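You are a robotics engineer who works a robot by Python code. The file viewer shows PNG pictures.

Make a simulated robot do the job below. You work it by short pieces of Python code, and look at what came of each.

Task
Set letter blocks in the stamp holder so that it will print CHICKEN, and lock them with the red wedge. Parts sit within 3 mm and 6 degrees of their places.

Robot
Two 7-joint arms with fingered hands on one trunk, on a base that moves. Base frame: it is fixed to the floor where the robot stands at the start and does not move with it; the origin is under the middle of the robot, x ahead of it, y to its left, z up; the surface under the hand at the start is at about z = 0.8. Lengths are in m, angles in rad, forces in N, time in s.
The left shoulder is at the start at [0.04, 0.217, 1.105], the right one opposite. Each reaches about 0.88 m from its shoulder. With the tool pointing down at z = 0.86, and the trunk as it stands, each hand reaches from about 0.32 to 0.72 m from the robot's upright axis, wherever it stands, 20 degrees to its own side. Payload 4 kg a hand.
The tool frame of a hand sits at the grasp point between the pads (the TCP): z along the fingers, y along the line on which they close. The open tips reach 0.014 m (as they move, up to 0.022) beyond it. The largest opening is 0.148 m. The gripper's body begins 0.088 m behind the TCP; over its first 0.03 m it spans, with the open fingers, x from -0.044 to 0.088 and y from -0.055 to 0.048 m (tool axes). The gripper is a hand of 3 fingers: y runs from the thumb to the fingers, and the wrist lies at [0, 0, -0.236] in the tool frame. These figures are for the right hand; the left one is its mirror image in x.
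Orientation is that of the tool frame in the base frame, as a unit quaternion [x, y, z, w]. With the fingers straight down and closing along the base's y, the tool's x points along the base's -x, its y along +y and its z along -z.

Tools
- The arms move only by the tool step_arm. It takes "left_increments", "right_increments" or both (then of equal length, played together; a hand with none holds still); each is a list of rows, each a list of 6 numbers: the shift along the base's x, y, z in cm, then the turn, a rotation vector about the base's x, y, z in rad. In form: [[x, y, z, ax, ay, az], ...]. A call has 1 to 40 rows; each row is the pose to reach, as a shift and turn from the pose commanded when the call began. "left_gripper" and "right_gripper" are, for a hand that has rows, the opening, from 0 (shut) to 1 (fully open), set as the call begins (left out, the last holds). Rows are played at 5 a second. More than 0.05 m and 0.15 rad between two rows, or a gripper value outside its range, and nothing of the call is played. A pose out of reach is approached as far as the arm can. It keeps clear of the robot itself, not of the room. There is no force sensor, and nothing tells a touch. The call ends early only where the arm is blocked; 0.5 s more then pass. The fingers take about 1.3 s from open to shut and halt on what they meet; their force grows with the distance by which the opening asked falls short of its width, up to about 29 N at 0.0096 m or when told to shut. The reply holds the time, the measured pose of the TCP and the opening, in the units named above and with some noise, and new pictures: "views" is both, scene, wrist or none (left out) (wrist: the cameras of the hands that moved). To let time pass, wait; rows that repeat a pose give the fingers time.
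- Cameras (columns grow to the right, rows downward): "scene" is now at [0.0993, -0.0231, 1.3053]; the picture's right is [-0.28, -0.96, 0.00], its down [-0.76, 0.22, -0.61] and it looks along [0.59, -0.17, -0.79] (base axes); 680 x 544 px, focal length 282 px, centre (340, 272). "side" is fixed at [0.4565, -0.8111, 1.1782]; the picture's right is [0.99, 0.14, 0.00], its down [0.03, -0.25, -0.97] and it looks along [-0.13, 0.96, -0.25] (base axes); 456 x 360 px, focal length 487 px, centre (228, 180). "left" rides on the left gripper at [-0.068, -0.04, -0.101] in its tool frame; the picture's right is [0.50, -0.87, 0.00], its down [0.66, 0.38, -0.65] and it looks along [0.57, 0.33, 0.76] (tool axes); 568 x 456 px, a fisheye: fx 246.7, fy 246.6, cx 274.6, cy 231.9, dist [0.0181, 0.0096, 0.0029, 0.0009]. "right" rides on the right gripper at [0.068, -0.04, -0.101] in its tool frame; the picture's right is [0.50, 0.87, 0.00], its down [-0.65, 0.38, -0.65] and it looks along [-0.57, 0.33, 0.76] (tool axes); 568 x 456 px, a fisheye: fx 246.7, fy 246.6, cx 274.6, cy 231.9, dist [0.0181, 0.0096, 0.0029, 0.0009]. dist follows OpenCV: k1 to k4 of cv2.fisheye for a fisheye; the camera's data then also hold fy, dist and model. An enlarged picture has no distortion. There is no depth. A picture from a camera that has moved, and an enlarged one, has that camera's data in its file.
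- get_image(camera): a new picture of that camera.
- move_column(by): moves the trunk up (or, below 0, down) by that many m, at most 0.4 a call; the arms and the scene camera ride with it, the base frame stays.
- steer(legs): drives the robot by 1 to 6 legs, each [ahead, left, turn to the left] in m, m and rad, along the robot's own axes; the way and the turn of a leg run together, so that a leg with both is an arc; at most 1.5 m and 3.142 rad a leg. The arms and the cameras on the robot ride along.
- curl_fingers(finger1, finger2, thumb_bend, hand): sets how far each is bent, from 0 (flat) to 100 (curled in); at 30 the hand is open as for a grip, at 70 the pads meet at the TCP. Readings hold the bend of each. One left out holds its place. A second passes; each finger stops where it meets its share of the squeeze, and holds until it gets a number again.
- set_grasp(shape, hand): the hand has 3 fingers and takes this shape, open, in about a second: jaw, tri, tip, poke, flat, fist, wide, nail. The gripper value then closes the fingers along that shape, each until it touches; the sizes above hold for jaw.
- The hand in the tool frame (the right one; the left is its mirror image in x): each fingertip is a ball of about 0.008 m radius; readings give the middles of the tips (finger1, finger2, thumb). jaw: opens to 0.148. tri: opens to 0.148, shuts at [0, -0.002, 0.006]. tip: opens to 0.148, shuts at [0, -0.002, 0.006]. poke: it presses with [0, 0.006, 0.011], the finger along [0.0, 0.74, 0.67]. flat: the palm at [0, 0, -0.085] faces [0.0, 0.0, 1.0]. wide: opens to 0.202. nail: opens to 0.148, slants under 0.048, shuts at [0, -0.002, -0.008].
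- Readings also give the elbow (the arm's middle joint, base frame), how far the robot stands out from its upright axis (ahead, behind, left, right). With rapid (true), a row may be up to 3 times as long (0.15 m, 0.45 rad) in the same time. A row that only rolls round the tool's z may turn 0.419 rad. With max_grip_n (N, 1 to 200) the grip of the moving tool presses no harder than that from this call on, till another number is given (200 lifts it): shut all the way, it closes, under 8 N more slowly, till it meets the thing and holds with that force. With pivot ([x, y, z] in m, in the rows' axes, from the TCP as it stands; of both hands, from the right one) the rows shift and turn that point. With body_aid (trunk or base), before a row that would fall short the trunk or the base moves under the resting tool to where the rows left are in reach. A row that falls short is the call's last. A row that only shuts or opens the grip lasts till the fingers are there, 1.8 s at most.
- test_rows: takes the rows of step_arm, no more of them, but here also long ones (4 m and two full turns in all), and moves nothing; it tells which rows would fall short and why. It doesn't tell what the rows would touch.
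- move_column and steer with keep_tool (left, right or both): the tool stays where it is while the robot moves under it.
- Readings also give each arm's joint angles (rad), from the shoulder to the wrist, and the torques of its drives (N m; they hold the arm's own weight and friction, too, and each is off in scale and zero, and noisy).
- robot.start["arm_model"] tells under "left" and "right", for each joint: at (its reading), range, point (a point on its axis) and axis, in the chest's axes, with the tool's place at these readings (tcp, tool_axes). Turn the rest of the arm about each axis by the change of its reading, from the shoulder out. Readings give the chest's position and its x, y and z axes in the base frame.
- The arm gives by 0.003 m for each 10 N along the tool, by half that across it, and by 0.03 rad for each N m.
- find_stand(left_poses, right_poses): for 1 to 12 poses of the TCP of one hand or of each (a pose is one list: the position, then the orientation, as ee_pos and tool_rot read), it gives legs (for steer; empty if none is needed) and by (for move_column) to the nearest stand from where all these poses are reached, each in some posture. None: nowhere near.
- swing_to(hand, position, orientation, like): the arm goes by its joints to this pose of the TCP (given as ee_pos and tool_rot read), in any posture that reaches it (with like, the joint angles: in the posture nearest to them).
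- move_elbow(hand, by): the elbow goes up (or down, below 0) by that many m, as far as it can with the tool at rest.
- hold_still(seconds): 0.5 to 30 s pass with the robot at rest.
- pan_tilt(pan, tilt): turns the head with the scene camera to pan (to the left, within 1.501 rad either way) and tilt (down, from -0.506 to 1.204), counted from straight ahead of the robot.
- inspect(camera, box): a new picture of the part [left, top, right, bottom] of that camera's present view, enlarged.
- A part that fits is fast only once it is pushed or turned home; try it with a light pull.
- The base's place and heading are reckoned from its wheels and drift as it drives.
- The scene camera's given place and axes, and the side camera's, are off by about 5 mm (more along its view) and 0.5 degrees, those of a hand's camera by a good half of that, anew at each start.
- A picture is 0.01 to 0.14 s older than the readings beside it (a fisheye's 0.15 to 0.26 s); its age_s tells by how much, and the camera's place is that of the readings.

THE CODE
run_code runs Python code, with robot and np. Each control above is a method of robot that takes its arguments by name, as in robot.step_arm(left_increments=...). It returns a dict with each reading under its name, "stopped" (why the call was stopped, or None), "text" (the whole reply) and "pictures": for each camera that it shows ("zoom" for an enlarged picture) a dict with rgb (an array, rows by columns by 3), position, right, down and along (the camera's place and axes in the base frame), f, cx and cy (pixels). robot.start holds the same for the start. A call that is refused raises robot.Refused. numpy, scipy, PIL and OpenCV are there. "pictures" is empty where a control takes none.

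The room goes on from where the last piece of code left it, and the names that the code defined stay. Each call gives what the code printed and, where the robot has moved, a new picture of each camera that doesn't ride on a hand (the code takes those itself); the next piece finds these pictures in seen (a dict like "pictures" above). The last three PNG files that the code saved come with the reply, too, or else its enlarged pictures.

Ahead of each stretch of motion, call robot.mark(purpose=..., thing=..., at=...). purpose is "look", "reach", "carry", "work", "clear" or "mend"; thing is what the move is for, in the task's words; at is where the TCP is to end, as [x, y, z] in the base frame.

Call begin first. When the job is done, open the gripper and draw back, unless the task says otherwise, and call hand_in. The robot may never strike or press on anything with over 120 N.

Request:
begin()

```text
The code runs in /workdir/runs/start0.
time_s: 0.0
left_ee_pos: [0.4383, 0.1096, 1.0941]
left_tool_rot: [0.0, 1.0, 0.001, -0.001]
left_grip_width: 0.148
left_shape: jaw
left_bend: [30.0, 30.0, 30.0]
left_fingertips: [[-0.0712, 0.0407, 0.0065], [0.0706, 0.0407, 0.0055], [0.0001, -0.0823, 0.0057]]
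left_joint angles: [2.155, 0.49, -1.662, 1.733, -1.73, 2.058, -1.018]
left_joint torques: [16.25, -3.06, 4.48, -3.24, 0.04, -0.22, 0.1]
left_elbow: [0.3222, 0.3618, 1.2902]
right_ee_pos: [0.3436, -0.295, 1.1484]
right_tool_rot: [0.001, 1.0, 0.001, -0.001]
right_grip_width: 0.1478
right_shape: jaw
right_bend: [30.0, 30.0, 30.0]
right_fingertips: [[0.071, 0.0412, 0.0064], [-0.071, 0.0405, 0.0063], [0.0002, -0.0821, 0.0059]]
right_joint angles: [2.224, 0.983, -1.431, 1.95, -2.117, 2.744, 1.531]
right_joint torques: [10.1, -5.19, 4.99, -2.39, -0.04, 0.03, 0.04]
right_elbow: [0.218, -0.5043, 1.2467]
trunk travel left (down, up): [-0.275, 0.231]
robot x, y, heading: [-0.0007, -0.0011, 0.003]
stands out: [0.534, 0.276, 0.426, 0.575]
chest position: [0.0034, -0.0008, 1.1037]
chest axes: [[1.0, 0.0, -0.0039], [0.0, 1.0, 0.0009], [0.0039, -0.0009, 1.0]]
head pan, tilt: [-0.288, 0.906]
at 0 s; pictures: scene, side
```

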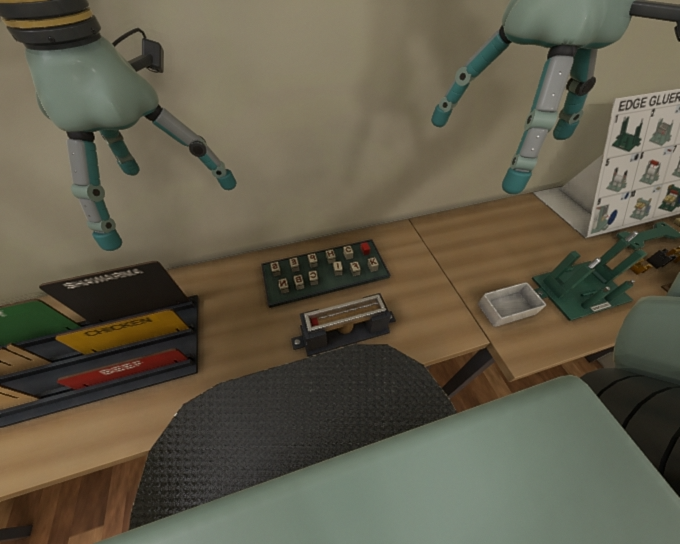

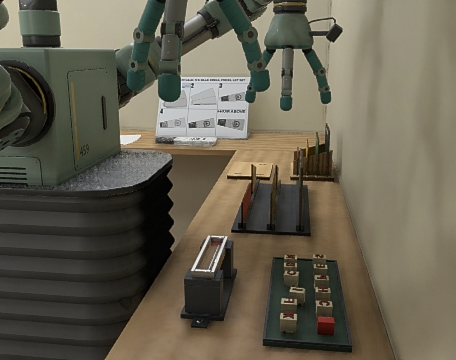

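```python
print(robot.start.keys())
print(robot.start['text'][:3000])
from PIL import Image
def save(p,name,scale=1):
    im=Image.fromarray(np.asarray(p['rgb']).astype('uint8'))
    if scale!=1: im=im.resize((im.width*scale,im.height*scale),Image.LANCZOS)
    im.save(name)
r=robot.inspect(camera='scene',box=[250,225,410,370]); z1=r['pictures']['zoom']; save(z1,'a.png'); print({k:v for k,v in z1.items() if k!='rgb'}, z1['rgb'].shape)
r=robot.inspect(camera='side',box=[170,220,370,360]); z2=r['pictures']['zoom']; save(z2,'b.png'); print({k:v for k,v in z2.items() if k!='rgb'}, z2['rgb'].shape)
print(r['text'])
```

```text
dict_keys(['stopped', 'text', 'time_s', 'left_ee_pos', 'left_tool_rot', 'left_grip_width', 'left_shape', 'left_bend', 'left_fingertips', 'left_joint angles', 'left_joint torques', 'left_elbow', 'right_ee_pos', 'right_tool_rot', 'right_grip_width', 'right_shape', 'right_bend', 'right_fingertips', 'right_joint angles', 'right_joint torques', 'right_elbow', 'trunk travel left (down, up)', 'robot x, y, heading', 'stands out', 'chest position', 'chest axes', 'head pan, tilt', 'pictures', 'arm_model'])
time_s: 0.0
left_ee_pos: [0.4383, 0.1096, 1.0941]
left_tool_rot: [0.0, 1.0, 0.001, -0.001]
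left_grip_width: 0.148
left_shape: jaw
left_bend: [30.0, 30.0, 30.0]
left_fingertips: [[-0.0712, 0.0407, 0.0065], [0.0706, 0.0407, 0.0055], [0.0001, -0.0823, 0.0057]]
left_joint angles: [2.155, 0.49, -1.662, 1.733, -1.73, 2.058, -1.018]
left_joint torques: [16.25, -3.06, 4.48, -3.24, 0.04, -0.22, 0.1]
left_elbow: [0.3222, 0.3618, 1.2902]
right_ee_pos: [0.3436, -0.295, 1.1484]
right_tool_rot: [0.001, 1.0, 0.001, -0.001]
right_grip_width: 0.1478
right_shape: jaw
right_bend: [30.0, 30.0, 30.0]
right_fingertips: [[0.071, 0.0412, 0.0064], [-0.071, 0.0405, 0.0063], [0.0002, -0.0821, 0.0059]]
right_joint angles: [2.224, 0.983, -1.431, 1.95, -2.117, 2.744, 1.531]
right_joint torques: [10.1, -5.19, 4.99, -2.39, -0.04, 0.03, 0.04]
right_elbow: [0.218, -0.5043, 1.2467]
trunk travel left (down, up): [-0.275, 0.231]
robot x, y, heading: [-0.0007, -0.0011, 0.003]
stands out: [0.534, 0.276, 0.426, 0.575]
chest position: [0.0034, -0.0008, 1.1037]
chest axes: [[1.0, 0.0, -0.0039], [0.0, 1.0, 0.0009], [0.0039, -0.0009, 1.0]]
head pan, tilt: [-0.288, 0.906]
{'position': array([ 0.0993, -0.0231,  1.3053]), 'right': array([-2.840e-01, -9.588e-01,  3.000e-04]), 'down': array([-0.7569,  0.224 , -0.614 ]), 'along': array([ 0.5886, -0.1746, -0.7893]), 'f': 1059.5, 'cx': 377.5, 'cy': 176.3, 'age_s': 0.043} (544, 680, 3)
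{'position': array([ 0.4565, -0.8111,  1.1782]), 'right': array([0.9904, 0.138 , 0.    ]), 'down': array([ 0.0347, -0.2491, -0.9679]), 'along': array([-0.1336,  0.9586, -0.2515]), 'f': 1110.3, 'cx': 132.2, 'cy': -50.4, 'age_s': 0.062} (360, 456, 3)
2.28 times; it has an f, cx and cy of its own
at 0 s; pictures: a.png, b.png
```

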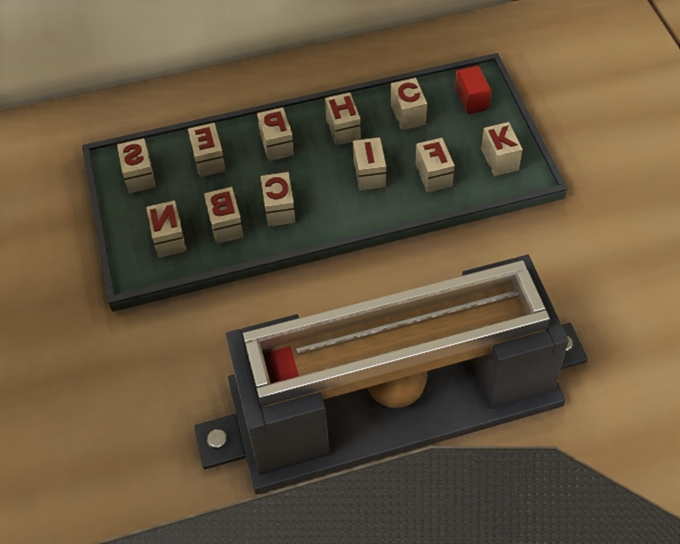

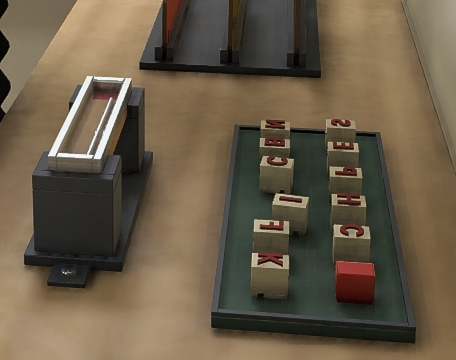

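```python
Z={}
def insp(cam,box,name,scale=2):
    r=robot.inspect(camera=cam,box=box); z=r['pictures']['zoom']; save(z,name+'.png',scale); Z[name]=z
    print(name,{k:v for k,v in z.items() if k!='rgb'}, z['rgb'].shape); return z
insp('scene',[258,232,333,312],'s1');
insp('scene',[320,228,395,298],'s2');
insp('scene',[288,280,400,365],'s3');
```

```text
s1 {'position': array([ 0.0993, -0.0231,  1.3053]), 'right': array([-2.840e-01, -9.588e-01,  3.000e-04]), 'down': array([-0.7569,  0.224 , -0.614 ]), 'along': array([ 0.5886, -0.1746, -0.7893]), 'f': 1920.4, 'cx': 642.6, 'cy': 272.0, 'age_s': 0.043} (544, 680, 3)
s2 {'position': array([ 0.0993, -0.0231,  1.3053]), 'right': array([-2.840e-01, -9.588e-01,  3.000e-04]), 'down': array([-0.7569,  0.224 , -0.614 ]), 'along': array([ 0.5886, -0.1746, -0.7893]), 'f': 2194.7, 'cx': 204.0, 'cy': 341.9, 'age_s': 0.043} (544, 680, 3)
s3 {'position': array([ 0.0993, -0.0231,  1.3053]), 'right': array([-2.840e-01, -9.588e-01,  3.000e-04]), 'down': array([-0.7569,  0.224 , -0.614 ]), 'along': array([ 0.5886, -0.1746, -0.7893]), 'f': 1714.6, 'cx': 315.7, 'cy': -34.6, 'age_s': 0.043} (544, 680, 3)
at 0 s; pictures: s1.png, s2.png, s3.png
```

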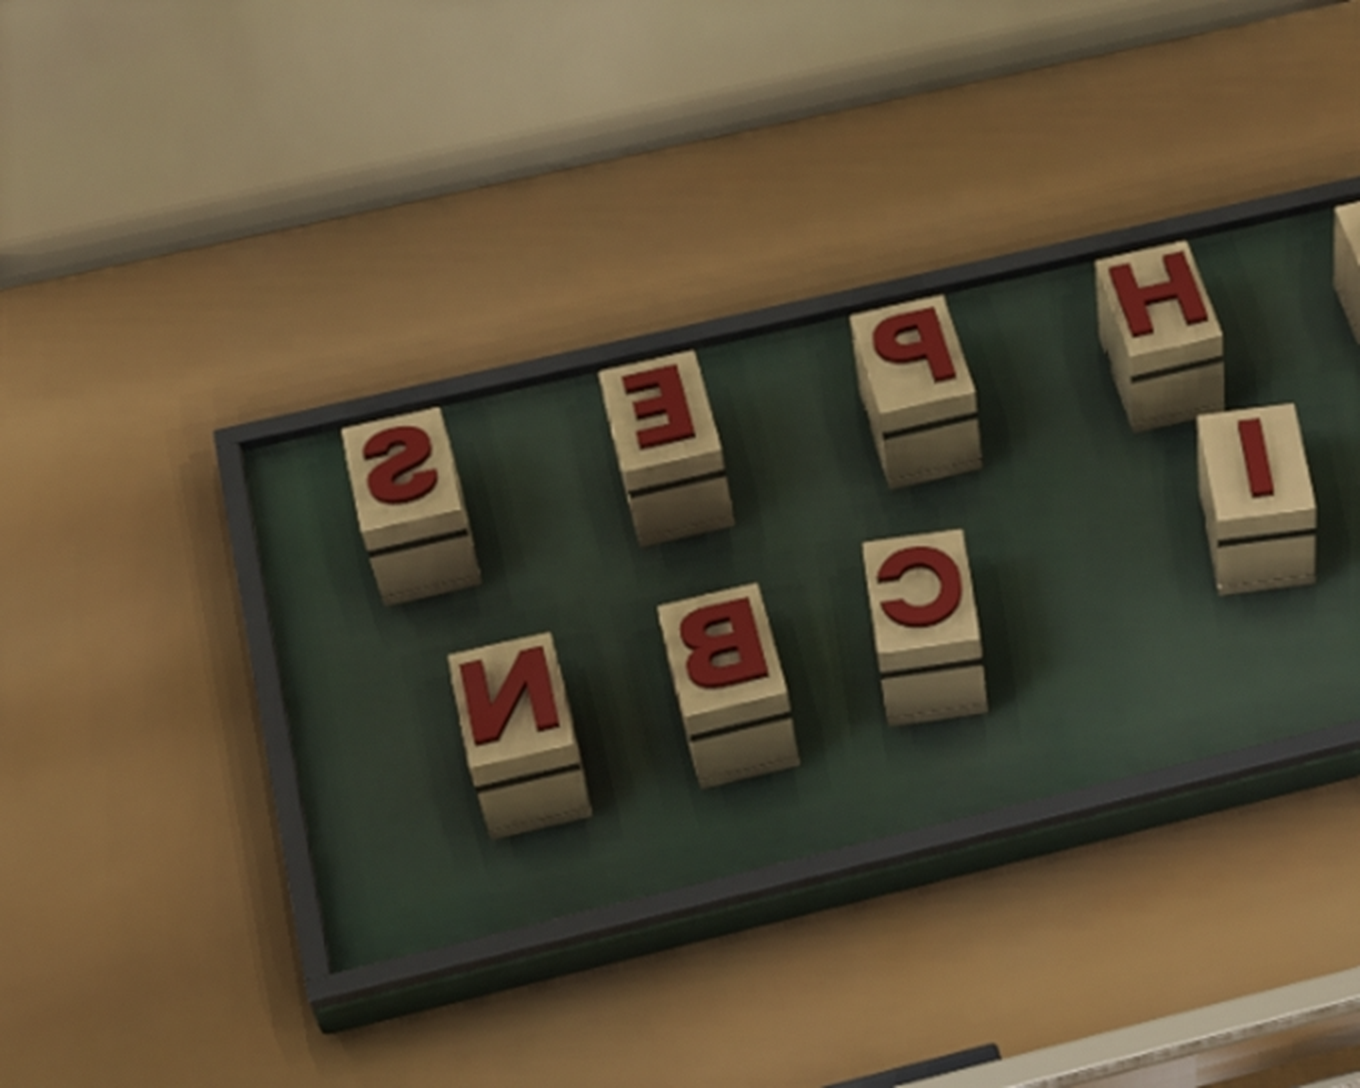

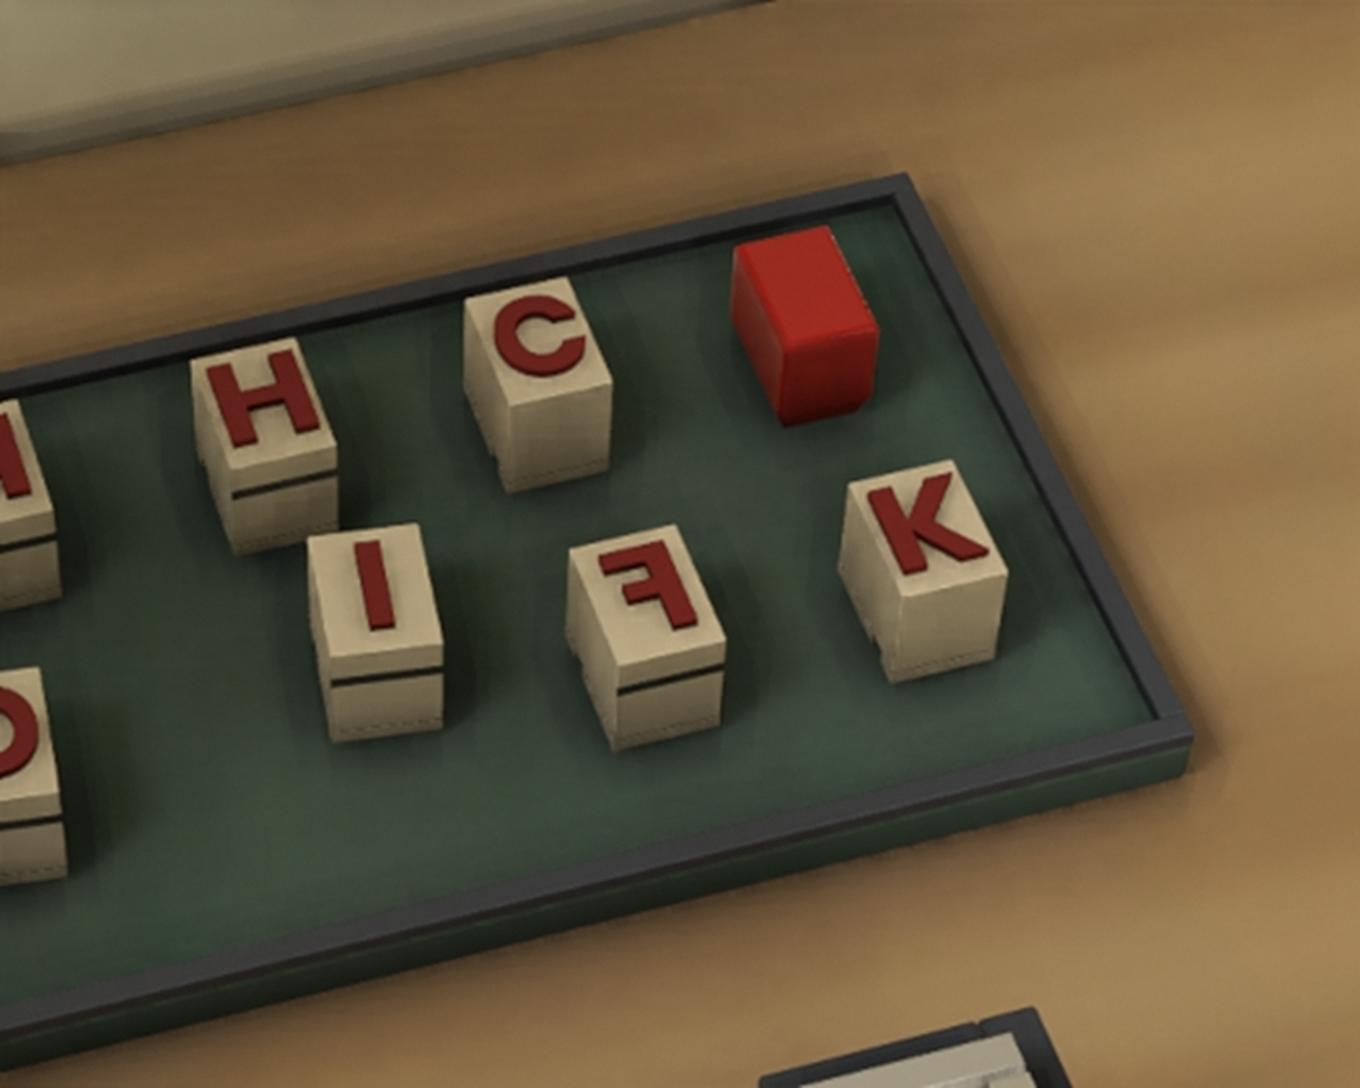

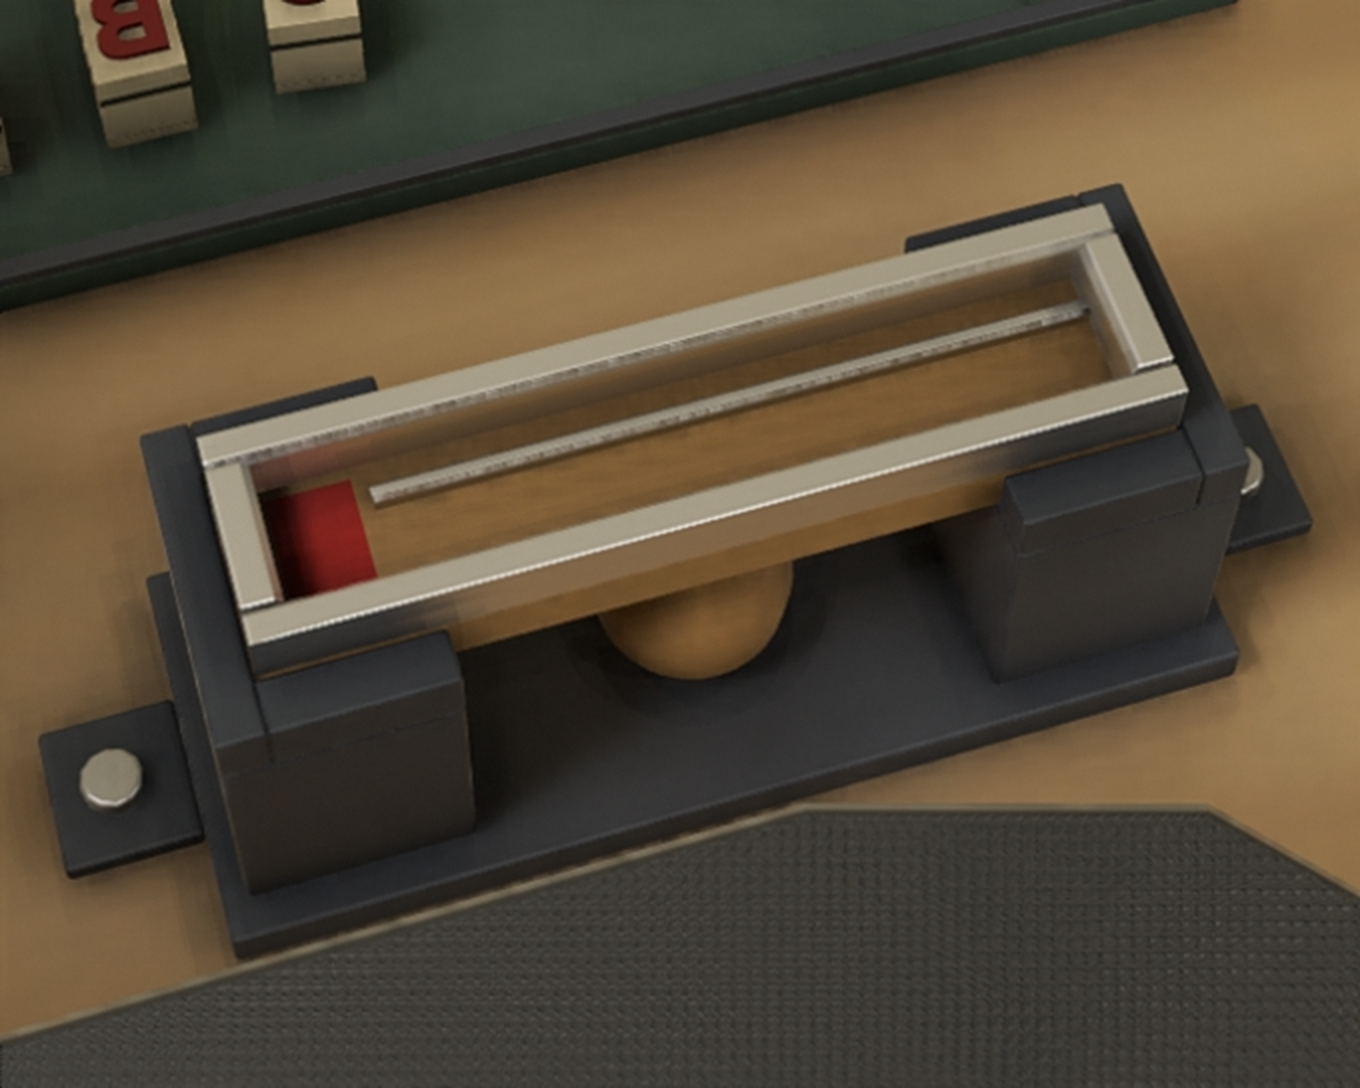

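```python
insp('side',[268,280,348,345],'d1',3);
insp('side',[268,245,348,310],'d2',3);
insp('side',[165,228,265,335],'d3',3);
```

```text
d1 {'position': array([ 0.4565, -0.8111,  1.1782]), 'right': array([0.9904, 0.138 , 0.    ]), 'down': array([ 0.0347, -0.2491, -0.9679]), 'along': array([-0.1336,  0.9586, -0.2515]), 'f': 2697.1, 'cx': -215.1, 'cy': -553.8, 'age_s': 0.062} (360, 456, 3)
d2 {'position': array([ 0.4565, -0.8111,  1.1782]), 'right': array([0.9904, 0.138 , 0.    ]), 'down': array([ 0.0347, -0.2491, -0.9679]), 'along': array([-0.1336,  0.9586, -0.2515]), 'f': 2697.1, 'cx': -215.1, 'cy': -360.0, 'age_s': 0.062} (360, 456, 3)
d3 {'position': array([ 0.4565, -0.8111,  1.1782]), 'right': array([0.9904, 0.138 , 0.    ]), 'down': array([ 0.0347, -0.2491, -0.9679]), 'along': array([-0.1336,  0.9586, -0.2515]), 'f': 1638.4, 'cx': 271.7, 'cy': -161.5, 'age_s': 0.062} (360, 456, 3)
at 0 s; pictures: d1.png, d2.png, d3.png
```

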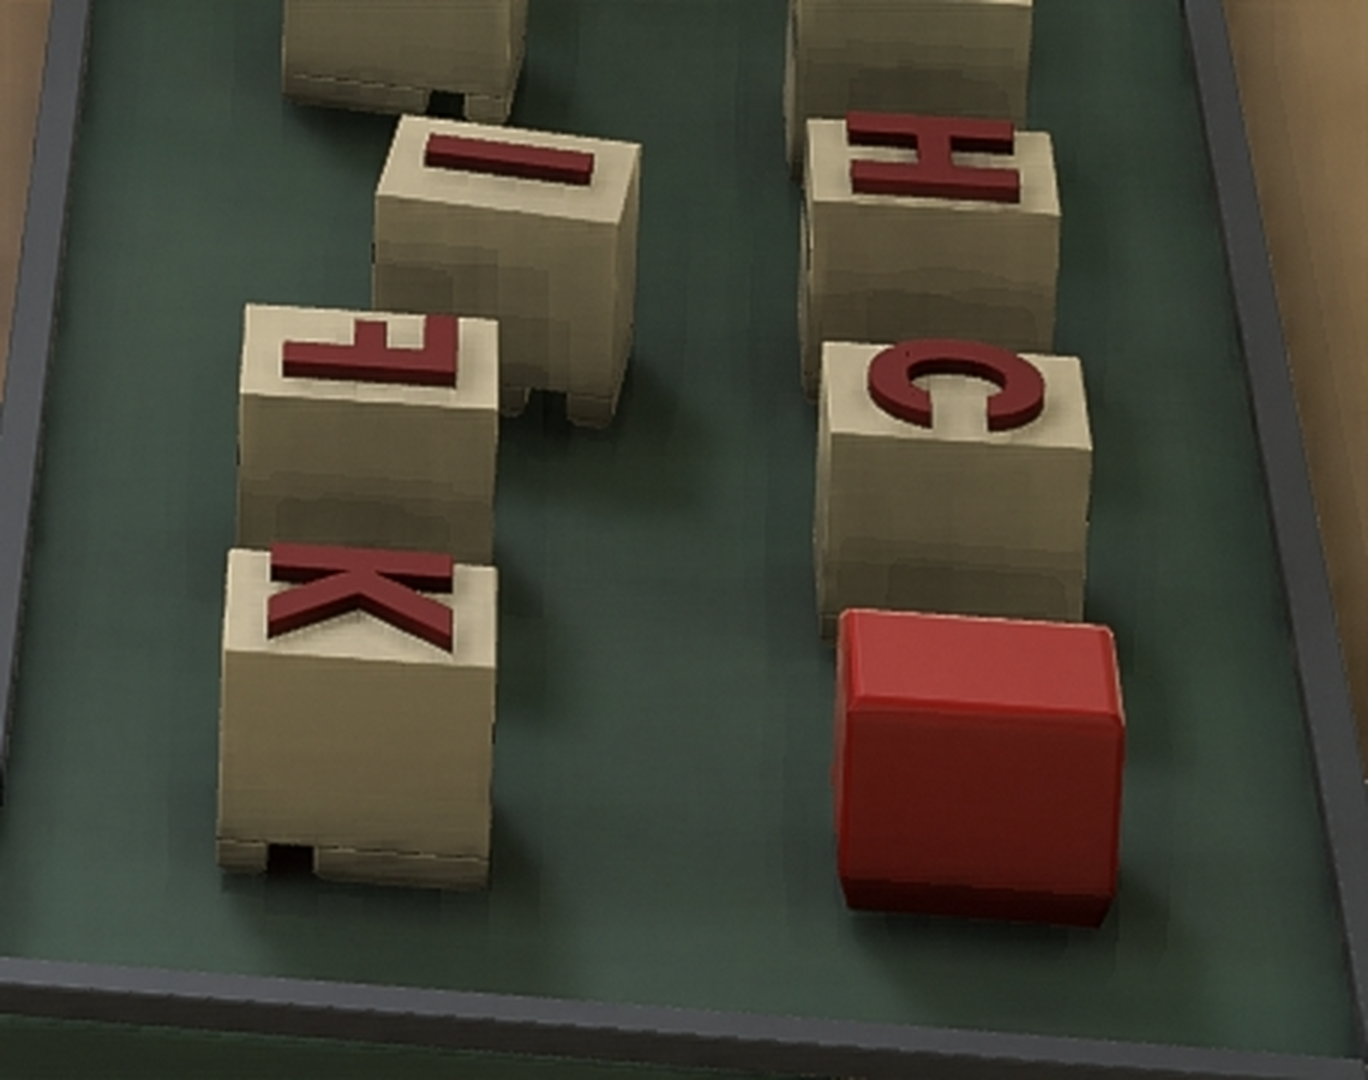

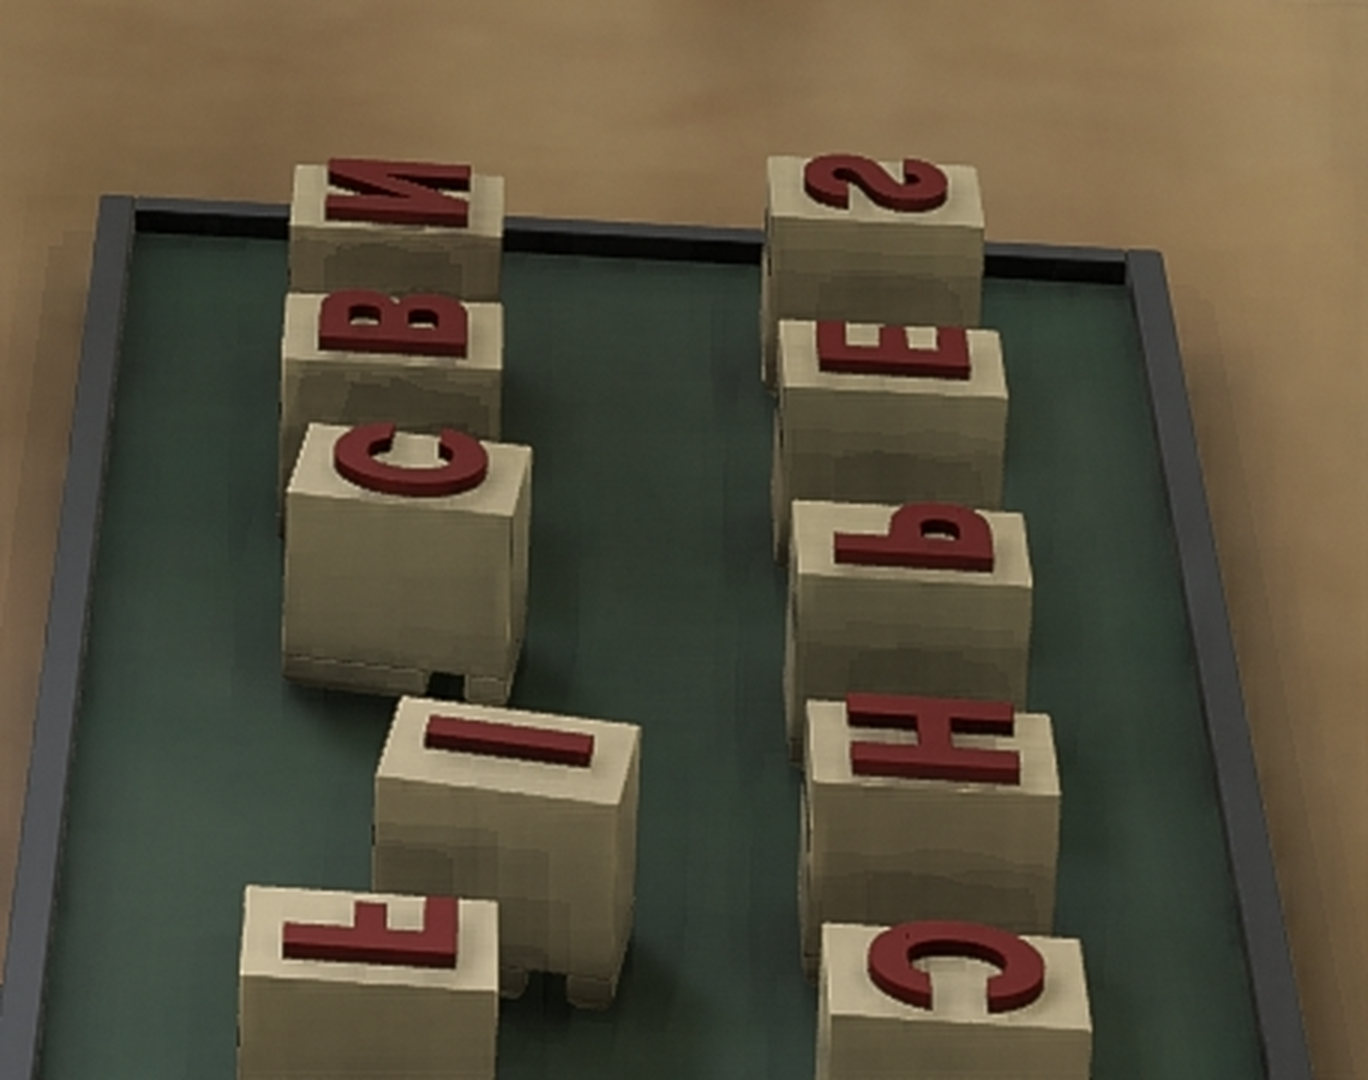

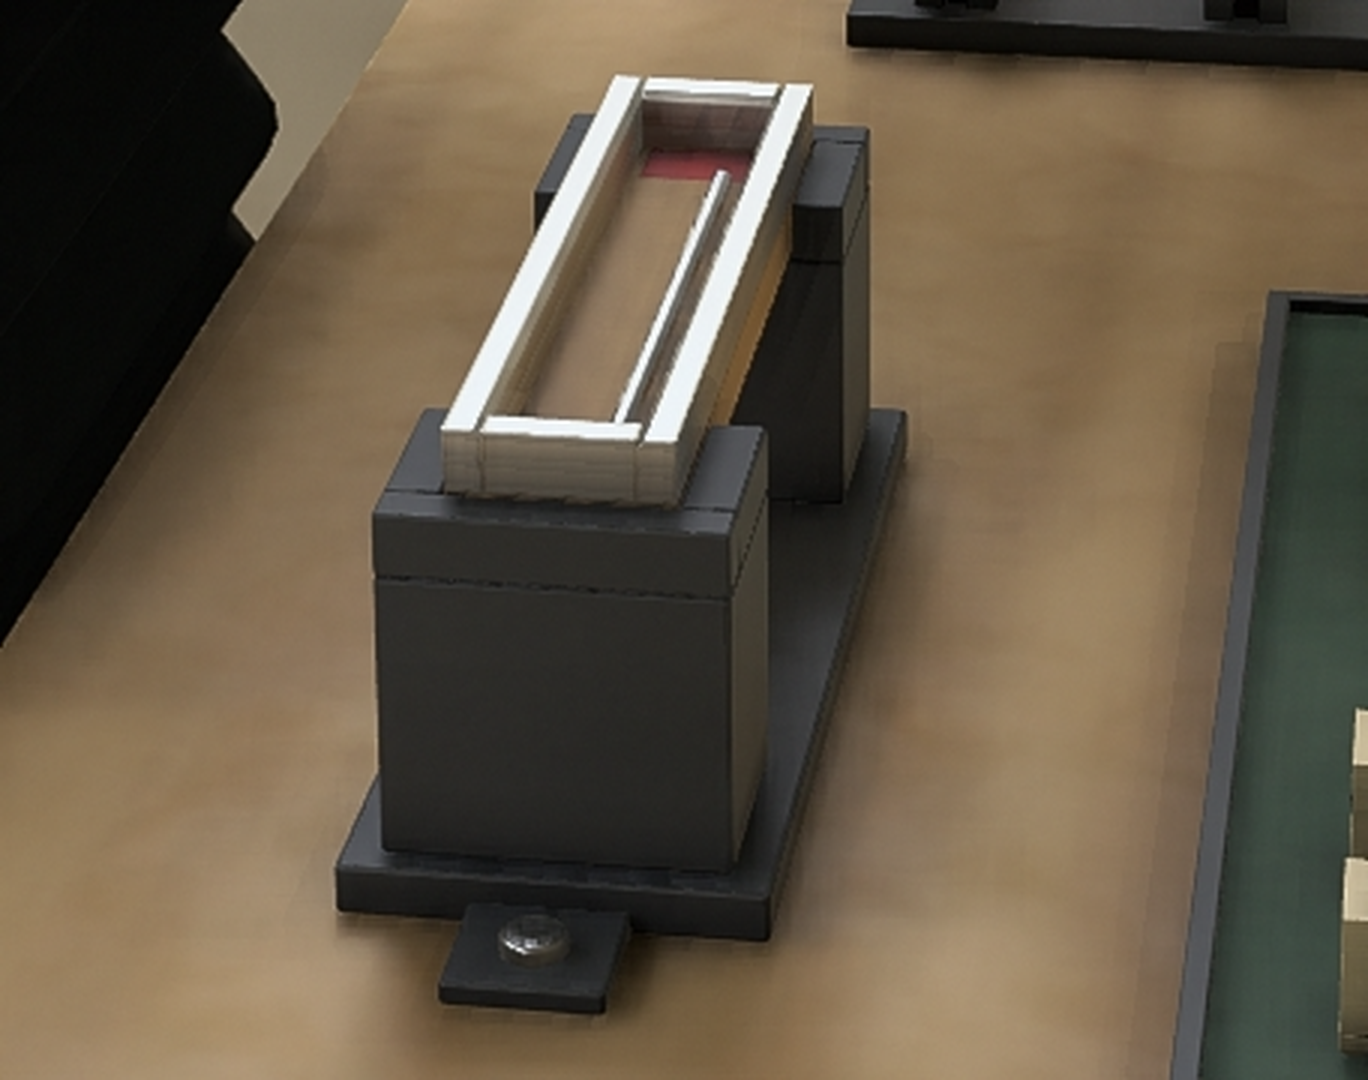

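```python
from scipy.spatial.transform import Rotation as Rot
from scipy.optimize import least_squares
np.set_printoptions(precision=4,suppress=True,linewidth=160)
def camR(z):
    M=np.array([z['right'],z['down'],z['along']],float).T
    U,_,Vt=np.linalg.svd(M); return U@Vt
def nrm(z,uv,s): return np.array([(uv[0]/s-z['cx'])/z['f'],(uv[1]/s-z['cy'])/z['f'],1.0])
def ray(z,uv,s):
    d=camR(z)@nrm(z,uv,s); return np.array(z['position'],float),d/np.linalg.norm(d)
def tri(rays):
    A=np.zeros((3,3));b=np.zeros(3)
    for o,d in rays:
        P=np.eye(3)-np.outer(d,d);A+=P;b+=P@o
    p=np.linalg.solve(A,b)
    return p,[np.linalg.norm(np.cross(p-o,d)) for o,d in rays]
# order FL,FR,NR,NL
sc={'S':('s1',[(342,428),(441,408),(465,510),(363,531)]),
'E':('s1',[(598,371),(694,351),(724,449),(625,471)]),
'P':('s1',[(850,314),(944,295),(976,392),(878,413)]),
'N':('s1',[(447,655),(551,633),(577,742),(472,767)]),
'B':('s1',[(657,606),(758,584),(789,692),(686,715)]),
'C1':('s1',[(863,541),(962,530),(980,640),(878,652)]),
'H':('s2',[(191,360),(296,338),(336,446),(227,470)]),
'C2':('s2',[(463,298),(568,277),(612,379),(508,405)]),
'W':('s2',[(735,247),(830,227),(877,324),(782,342)]),
'I':('s2',[(307,536),(418,523),(443,643),(328,657)]),
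'F':('s2',[(569,549),(677,525),(726,639),(615,666)]),
'K':('s2',[(848,483),(952,460),(1007,571),(901,596)]),
'hold':('s3',[(196,437),(1103,204),(1187,389),(249,645)])}
sd={'K':('d1',[(497,567),(495,667),(223,649),(229,549)]),
'F':('d1',[(498,321),(498,409),(241,392),(245,304)]),
'I':('d1',[(641,144),(619,221),(376,192),(400,115)]),
'H':('d1',[(1050,132),(1060,214),(813,200),(807,118)]),
'C2':('d1',[(1080,357),(1091,450),(831,433),(823,341)]),
'W':('d1',[(1110,626),(1121,716),(853,699),(846,609)]),
'N':('d2',[(503,177),(502,235),(290,223),(294,165)]),
'B':('d2',[(502,304),(501,368),(283,357),(286,294)]),
'C1':('d2',[(532,447),(514,515),(287,488),(308,423)]),
'S':('d2',[(976,167),(984,227),(770,216),(768,156)]),
'E':('d2',[(1000,330),(1007,397),(783,386),(779,320)]),
'P':('d2',[(1024,514),(1032,587),(797,573),(792,501)]),
'hold':('d3',[(812,85),(677,442),(442,430),(613,75)])}
for k in sc:
    P=[];E=[]
    for i in range(4):
        p,e=tri([ray(Z[sc[k][0]],sc[k][1][i],2),ray(Z[sd[k][0]],sd[k][1][i],3)]);P.append(p);E.append(e[0])
    P=np.array(P); ex=(P[0]+P[1]-P[2]-P[3])/2; ey=(P[0]+P[3]-P[1]-P[2])/2
    print(k,P.mean(0),np.linalg.norm(ex).round(4),np.linalg.norm(ey).round(4),np.degrees(np.arctan2(ex[1],ex[0])).round(1),np.degrees(np.arctan2(-ey[0],ey[1])).round(1),np.mean(E).round(4))
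print(robot.start['arm_model'])
insp('scene',[420,40,600,200],'hr',2); insp('scene',[60,130,250,260],'hl',2); insp('side',[120,0,345,125],'hs',3);
```

```text
S [0.5065 0.002  0.8314] 0.0221 0.0159 0.9 -0.6 0.0004
E [ 0.5068 -0.0395  0.8312] 0.0221 0.0159 1.4 -0.4 0.0006
P [ 0.507  -0.0811  0.8309] 0.022 0.0159 -0.1 -0.6 0.0008
N [ 0.4566 -0.0073  0.8316] 0.022 0.0159 1.0 -0.4 0.0007
B [ 0.4568 -0.0398  0.8313] 0.0218 0.0158 1.0 -0.2 0.0008
C1 [ 0.459  -0.0715  0.8312] 0.0221 0.0155 -6.3 -6.9 0.001
H [ 0.5071 -0.1227  0.8307] 0.0219 0.016 -0.6 -0.1 0.001
C2 [ 0.5074 -0.1645  0.8305] 0.0218 0.016 0.1 0.2 0.0013
W [ 0.5076 -0.2062  0.8292] 0.021 0.0147 0.3 -1.0 0.0014
I [ 0.469  -0.1284  0.8309] 0.022 0.0159 -7.6 -7.7 0.0012
F [ 0.4573 -0.1647  0.8306] 0.0219 0.016 -0.4 0.2 0.0015
K [ 0.4575 -0.2064  0.8304] 0.0218 0.0158 0.2 -0.0 0.0018
hold [ 0.332  -0.1028  0.8743] 0.0339 0.1389 0.4 0.3 0.0018
{'left': {'at': [2.15531, 0.49044, -1.66225, 1.73276, -1.72892, 2.05809, -1.01823], 'range': [[-1.15192, 2.96706], [-0.40143, 2.56563], [-2.56563, 2.56563], [0.03491, 2.51327], [-2.86234, 2.86234], [-2.86234, 2.86234], [-3.00197, 3.00197]], 'point': [[0.0357, 0.1474, 0.0008], [0.0357, 0.2175, 0.0008], [0.1161, 0.2692, 0.0544], [0.3169, 0.3633, 0.185], [0.369, 0.2892, 0.2097], [0.4288, 0.1112, 0.2293], [0.4292, 0.1111, 0.1743]], 'axis': [[0.0, -1.0, 0.0009], [-0.5551, 0.0007, 0.8318], [-0.7337, -0.4715, -0.4892], [0.517, 0.0798, -0.8523], [-0.3168, 0.9428, -0.1039], [0.451, 0.7375, 0.5027], [-0.0069, 0.0008, 1.0]], 'slides': [False, False, False, False, False, False, False], 'tcp': [0.4304, 0.111, -0.0064], 'tool_axes': [[-1.0, 0.0, -0.0069], [0.0, 1.0, -0.0008], [0.0069, -0.0008, -1.0]]}, 'right': {'at': [2.22303, 0.98262, -1.431, 1.94988, -2.11656, 2.74453, 1.531], 'range': [[-1.15192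, 2.96706], [-0.40143, 2.56563], [-2.56563, 2.56563], [0.03491, 2.51327], [-2.86234, 2.86234], [-2.86234, 2.86234], [-3.00197, 3.00197]], 'point': [[0.0357, -0.1454, 0.0011], [0.0357, -0.2156, 0.0012], [0.0838, -0.3067, 0.0383], [0.2133, -0.5028, 0.1435], [0.2643, -0.4471, 0.1992], [0.3332, -0.2925, 0.283], [0.3336, -0.2925, 0.228]], 'axis': [[0.0, -1.0, 0.0009], [0.6101, -0.0007, -0.7923], [0.4397, -0.8316, 0.3392], [-0.696, -0.0767, 0.7139], [0.3647, 0.8187, 0.4435], [0.0375, 0.8652, -0.5001], [0.0065, -0.0002, -1.0]], 'slides': [False, False, False, False, False, False, False], 'tcp': [0.3347, -0.2925, 0.0473], 'tool_axes': [[-1.0, -0.0002, -0.0065], [-0.0002, 1.0, -0.0002], [0.0065, -0.0002, -1.0]]}}
hr {'position': array([ 0.0993, -0.0231,  1.3053]), 'right': array([-0.284 , -0.9588,  0.0003]), 'down': array([-0.7569,  0.224 , -0.614 ]), 'along': array([ 0.5886, -0.1746, -0.7893]), 'f': 960.2, 'cx': -238.0, 'cy': 788.8, 'age_s': 0.043} (544, 680, 3)
hl {'position': array([ 0.0993, -0.0231,  1.3053]), 'right': array([-0.284 , -0.9588,  0.0003]), 'down': array([-0.7569,  0.224 , -0.614 ]), 'along': array([ 0.5886, -0.1746, -0.7893]), 'f': 1010.7, 'cx': 1002.1, 'cy': 547.6, 'age_s': 0.043} (544, 680, 3)
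hs {'position': array([ 0.4565, -0.8111,  1.1782]), 'right': array([0.9904, 0.138 , 0.    ]), 'down': array([ 0.0347, -0.2491, -0.9679]), 'along': array([-0.1336,  0.9586, -0.2515]), 'f': 986.9, 'cx': 218.9, 'cy': 364.8, 'age_s': 0.062} (360, 456, 3)
at 0 s; pictures: hr.png, hl.png, hs.png
```

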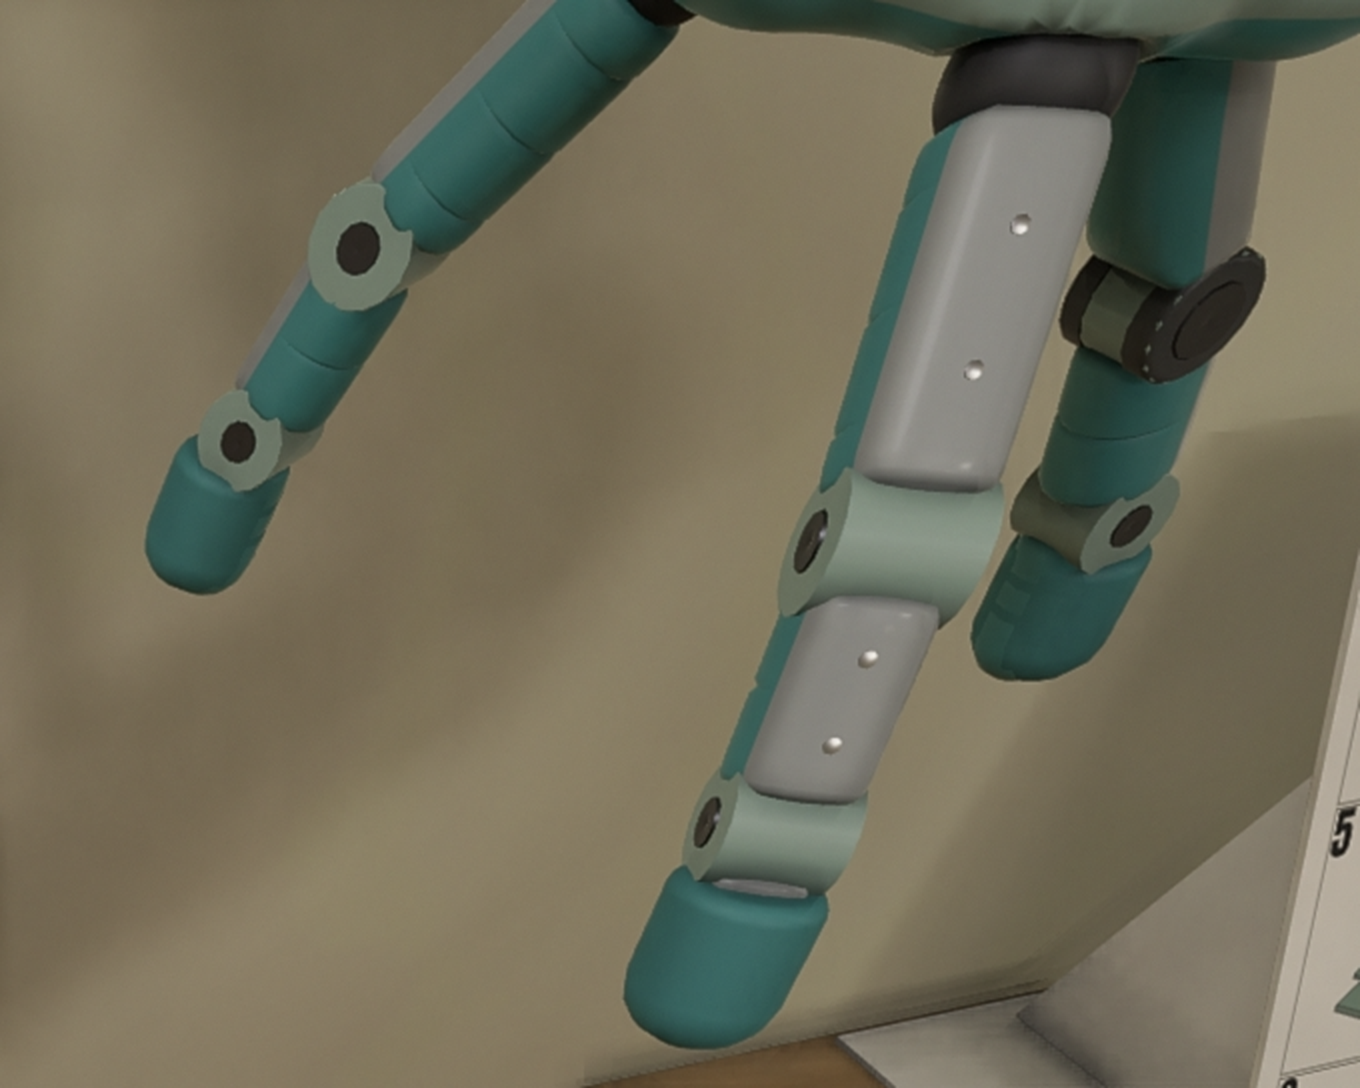

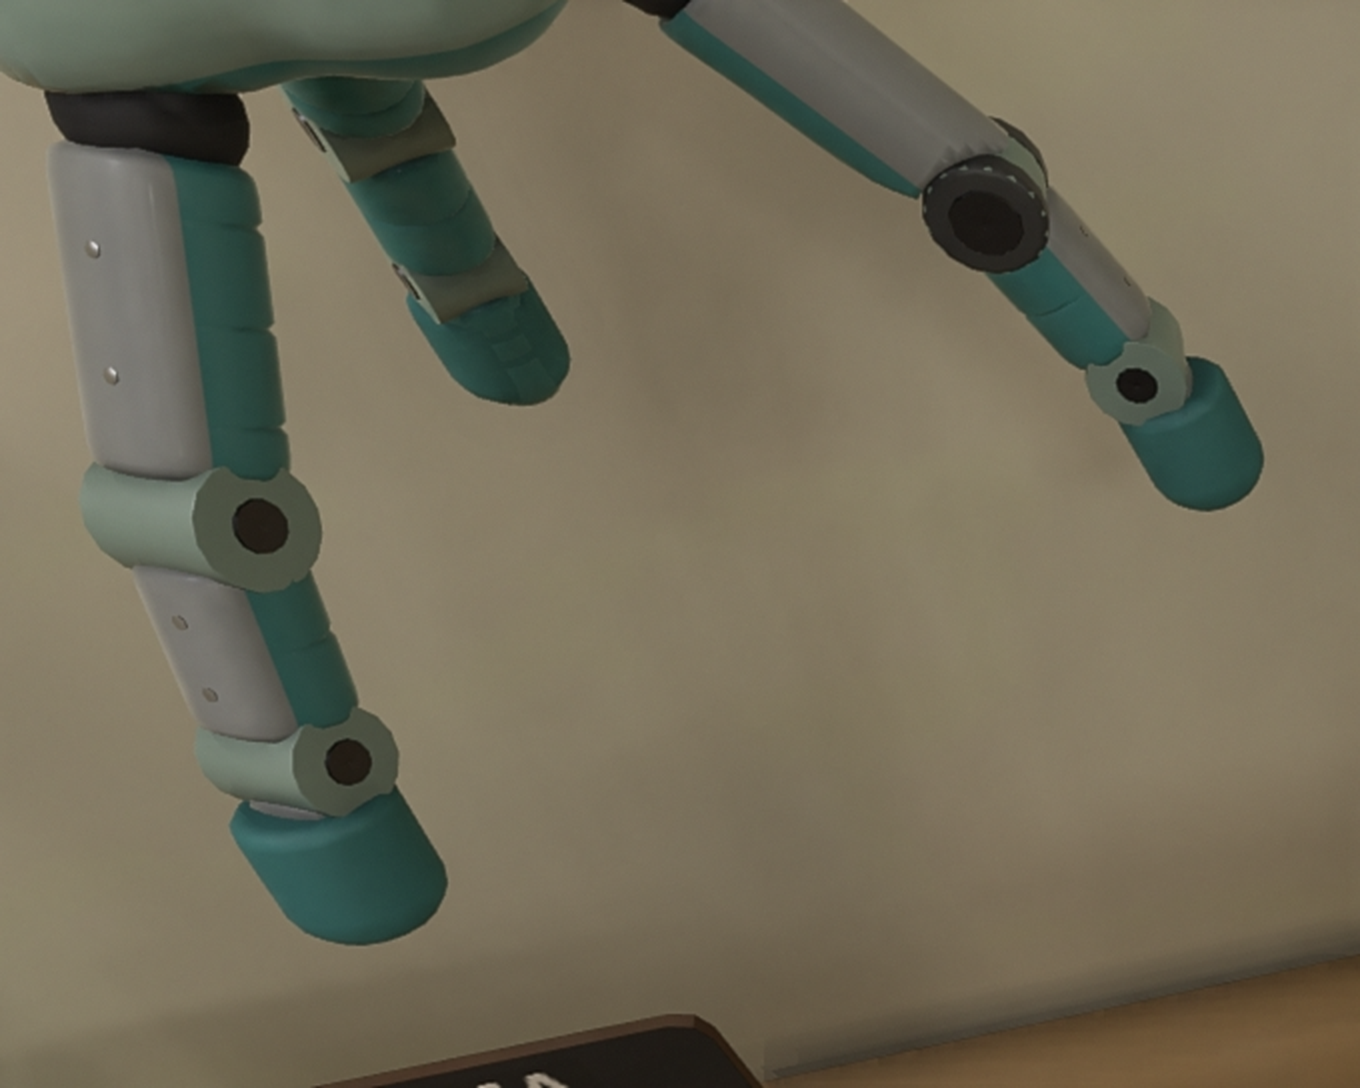

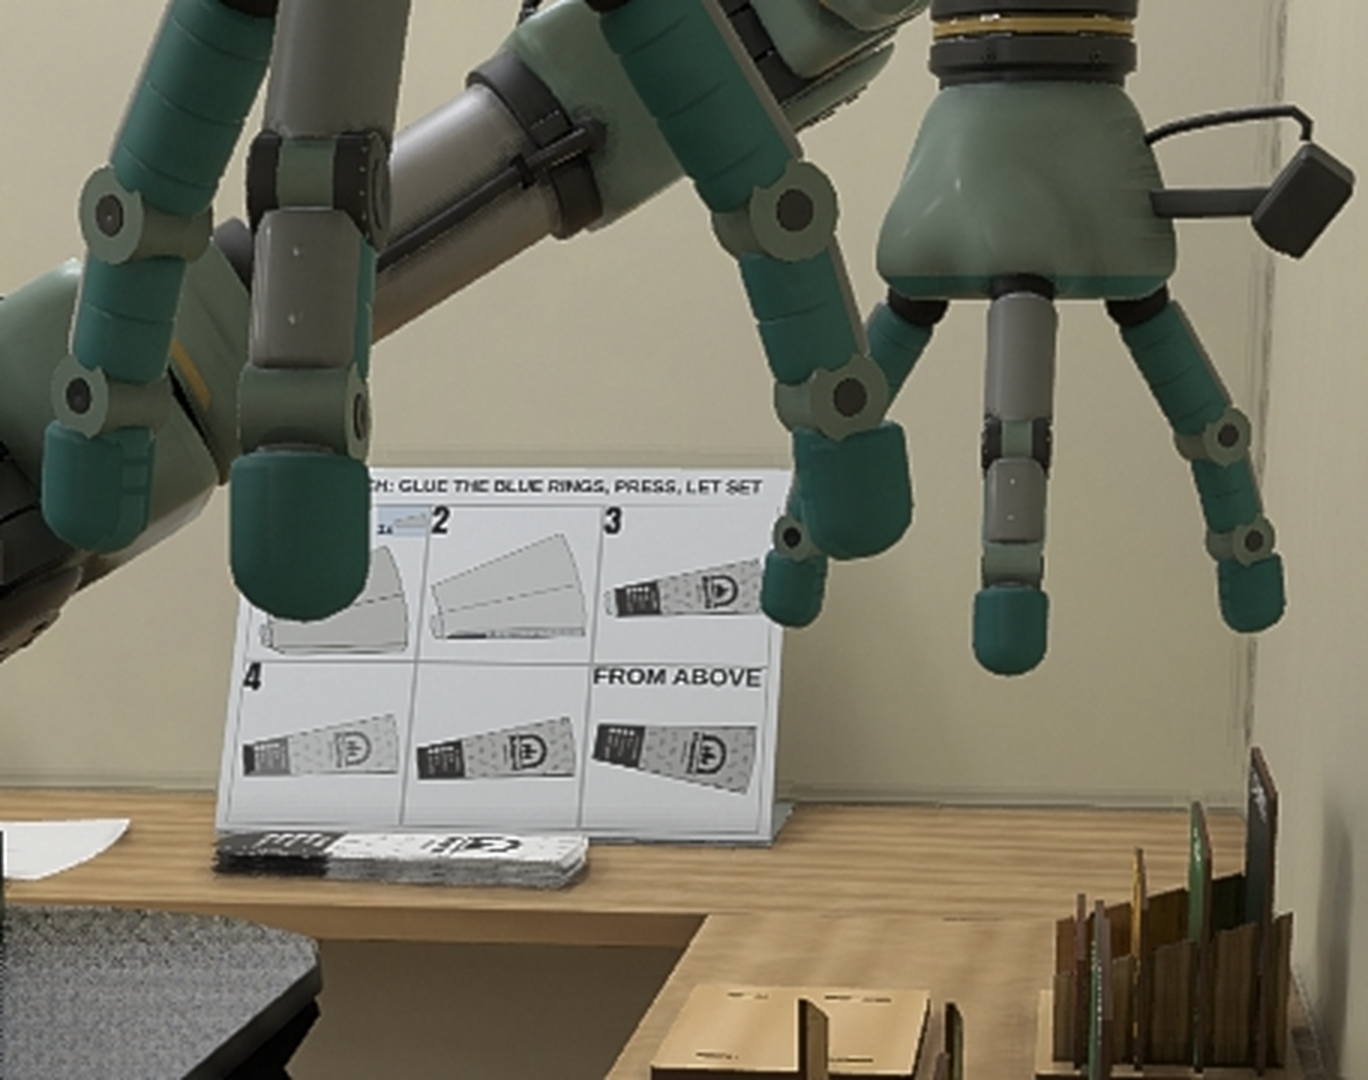

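```python
r=robot.get_image(camera='right'); R0=r['pictures']['right']; save(R0,'r0.png',2); print({k:v for k,v in R0.items() if k!='rgb'}); print(r['text'])
r=robot.get_image(camera='left'); L0=r['pictures']['left']; save(L0,'l0.png',2); print({k:v for k,v in L0.items() if k!='rgb'})
def onz(z,uv,s,h):
    o,d=ray(z,uv,s); return o+d*(h-o[2])/d[2]
print('K bottom',tri([ray(Z['s2'],(995,658),2),ray(Z['d1'],(219,868),3)]))
print('W bottom',tri([ray(Z['s2'],(858,410),2),ray(Z['d1'],(848,907),3)]))
print('table edge',onz(Z['s1'],(0,290),2,0.802),onz(Z['s1'],(1360,0),2,0.802))
S0=robot.start['pictures']['side']; C0=robot.start['pictures']['scene']
print('side table edge',onz(S0,(388,358),1,0.802),onz(S0,(340,180),1,0.802))
print('platform',tri([ray(C0,(387,345),1),ray(S0,(160,172),1)]),tri([ray(C0,(220,382),1),ray(S0,(172,156),1)]))
insp('side',[100,130,456,360],'e1',3);
```

```text
{'position': array([ 0.2748, -0.334 ,  1.2486]), 'right': array([-0.5005,  0.8657,  0.0014]), 'down': array([0.6566, 0.3784, 0.6524]), 'along': array([ 0.5643,  0.3275, -0.7578]), 'f': 246.7, 'cx': 274.6, 'cy': 231.9, 'fy': 246.6, 'dist': array([0.0181, 0.0096, 0.0029, 0.0009]), 'model': 'fisheye', 'age_s': 0.223}
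taken
{'position': array([0.5069, 0.0693, 1.1951]), 'right': array([-0.5001, -0.8659, -0.0005]), 'down': array([-0.6542,  0.3774,  0.6554]), 'along': array([-0.5673,  0.3282, -0.7552]), 'f': 246.7, 'cx': 274.6, 'cy': 231.9, 'fy': 246.6, 'dist': array([0.0181, 0.0096, 0.0029, 0.0009]), 'model': 'fisheye', 'age_s': 0.166}
K bottom (array([ 0.4468, -0.2149,  0.8105]), [np.float64(0.0018361282729332348), np.float64(0.0018361282729332002)])
W bottom (array([ 0.4976, -0.2125,  0.8098]), [np.float64(0.001632761208398427), np.float64(0.0016327612083981917)])
table edge [0.5924 0.0652 0.802 ] [ 0.594  -0.1843  0.802 ]
side table edge [ 0.5836 -0.2437  0.802 ] [0.5974 0.6703 0.802 ]
platform (array([ 0.2327, -0.108 ,  0.996 ]), [np.float64(0.020568098864594105), np.float64(0.020568098864594056)]) (array([0.2259, 0.0749, 0.9895]), [np.float64(0.0006443849251114054), np.float64(0.0006443849251113329)])
e1 {'position': array([ 0.4565, -0.8111,  1.1782]), 'right': array([0.9904, 0.138 , 0.    ]), 'down': array([ 0.0347, -0.2491, -0.9679]), 'along': array([-0.1336,  0.9586, -0.2515]), 'f': 623.8, 'cx': 164.0, 'cy': 129.4, 'age_s': 0.062} (360, 456, 3)
at 0 s; pictures: r0.png, l0.png, e1.png
```

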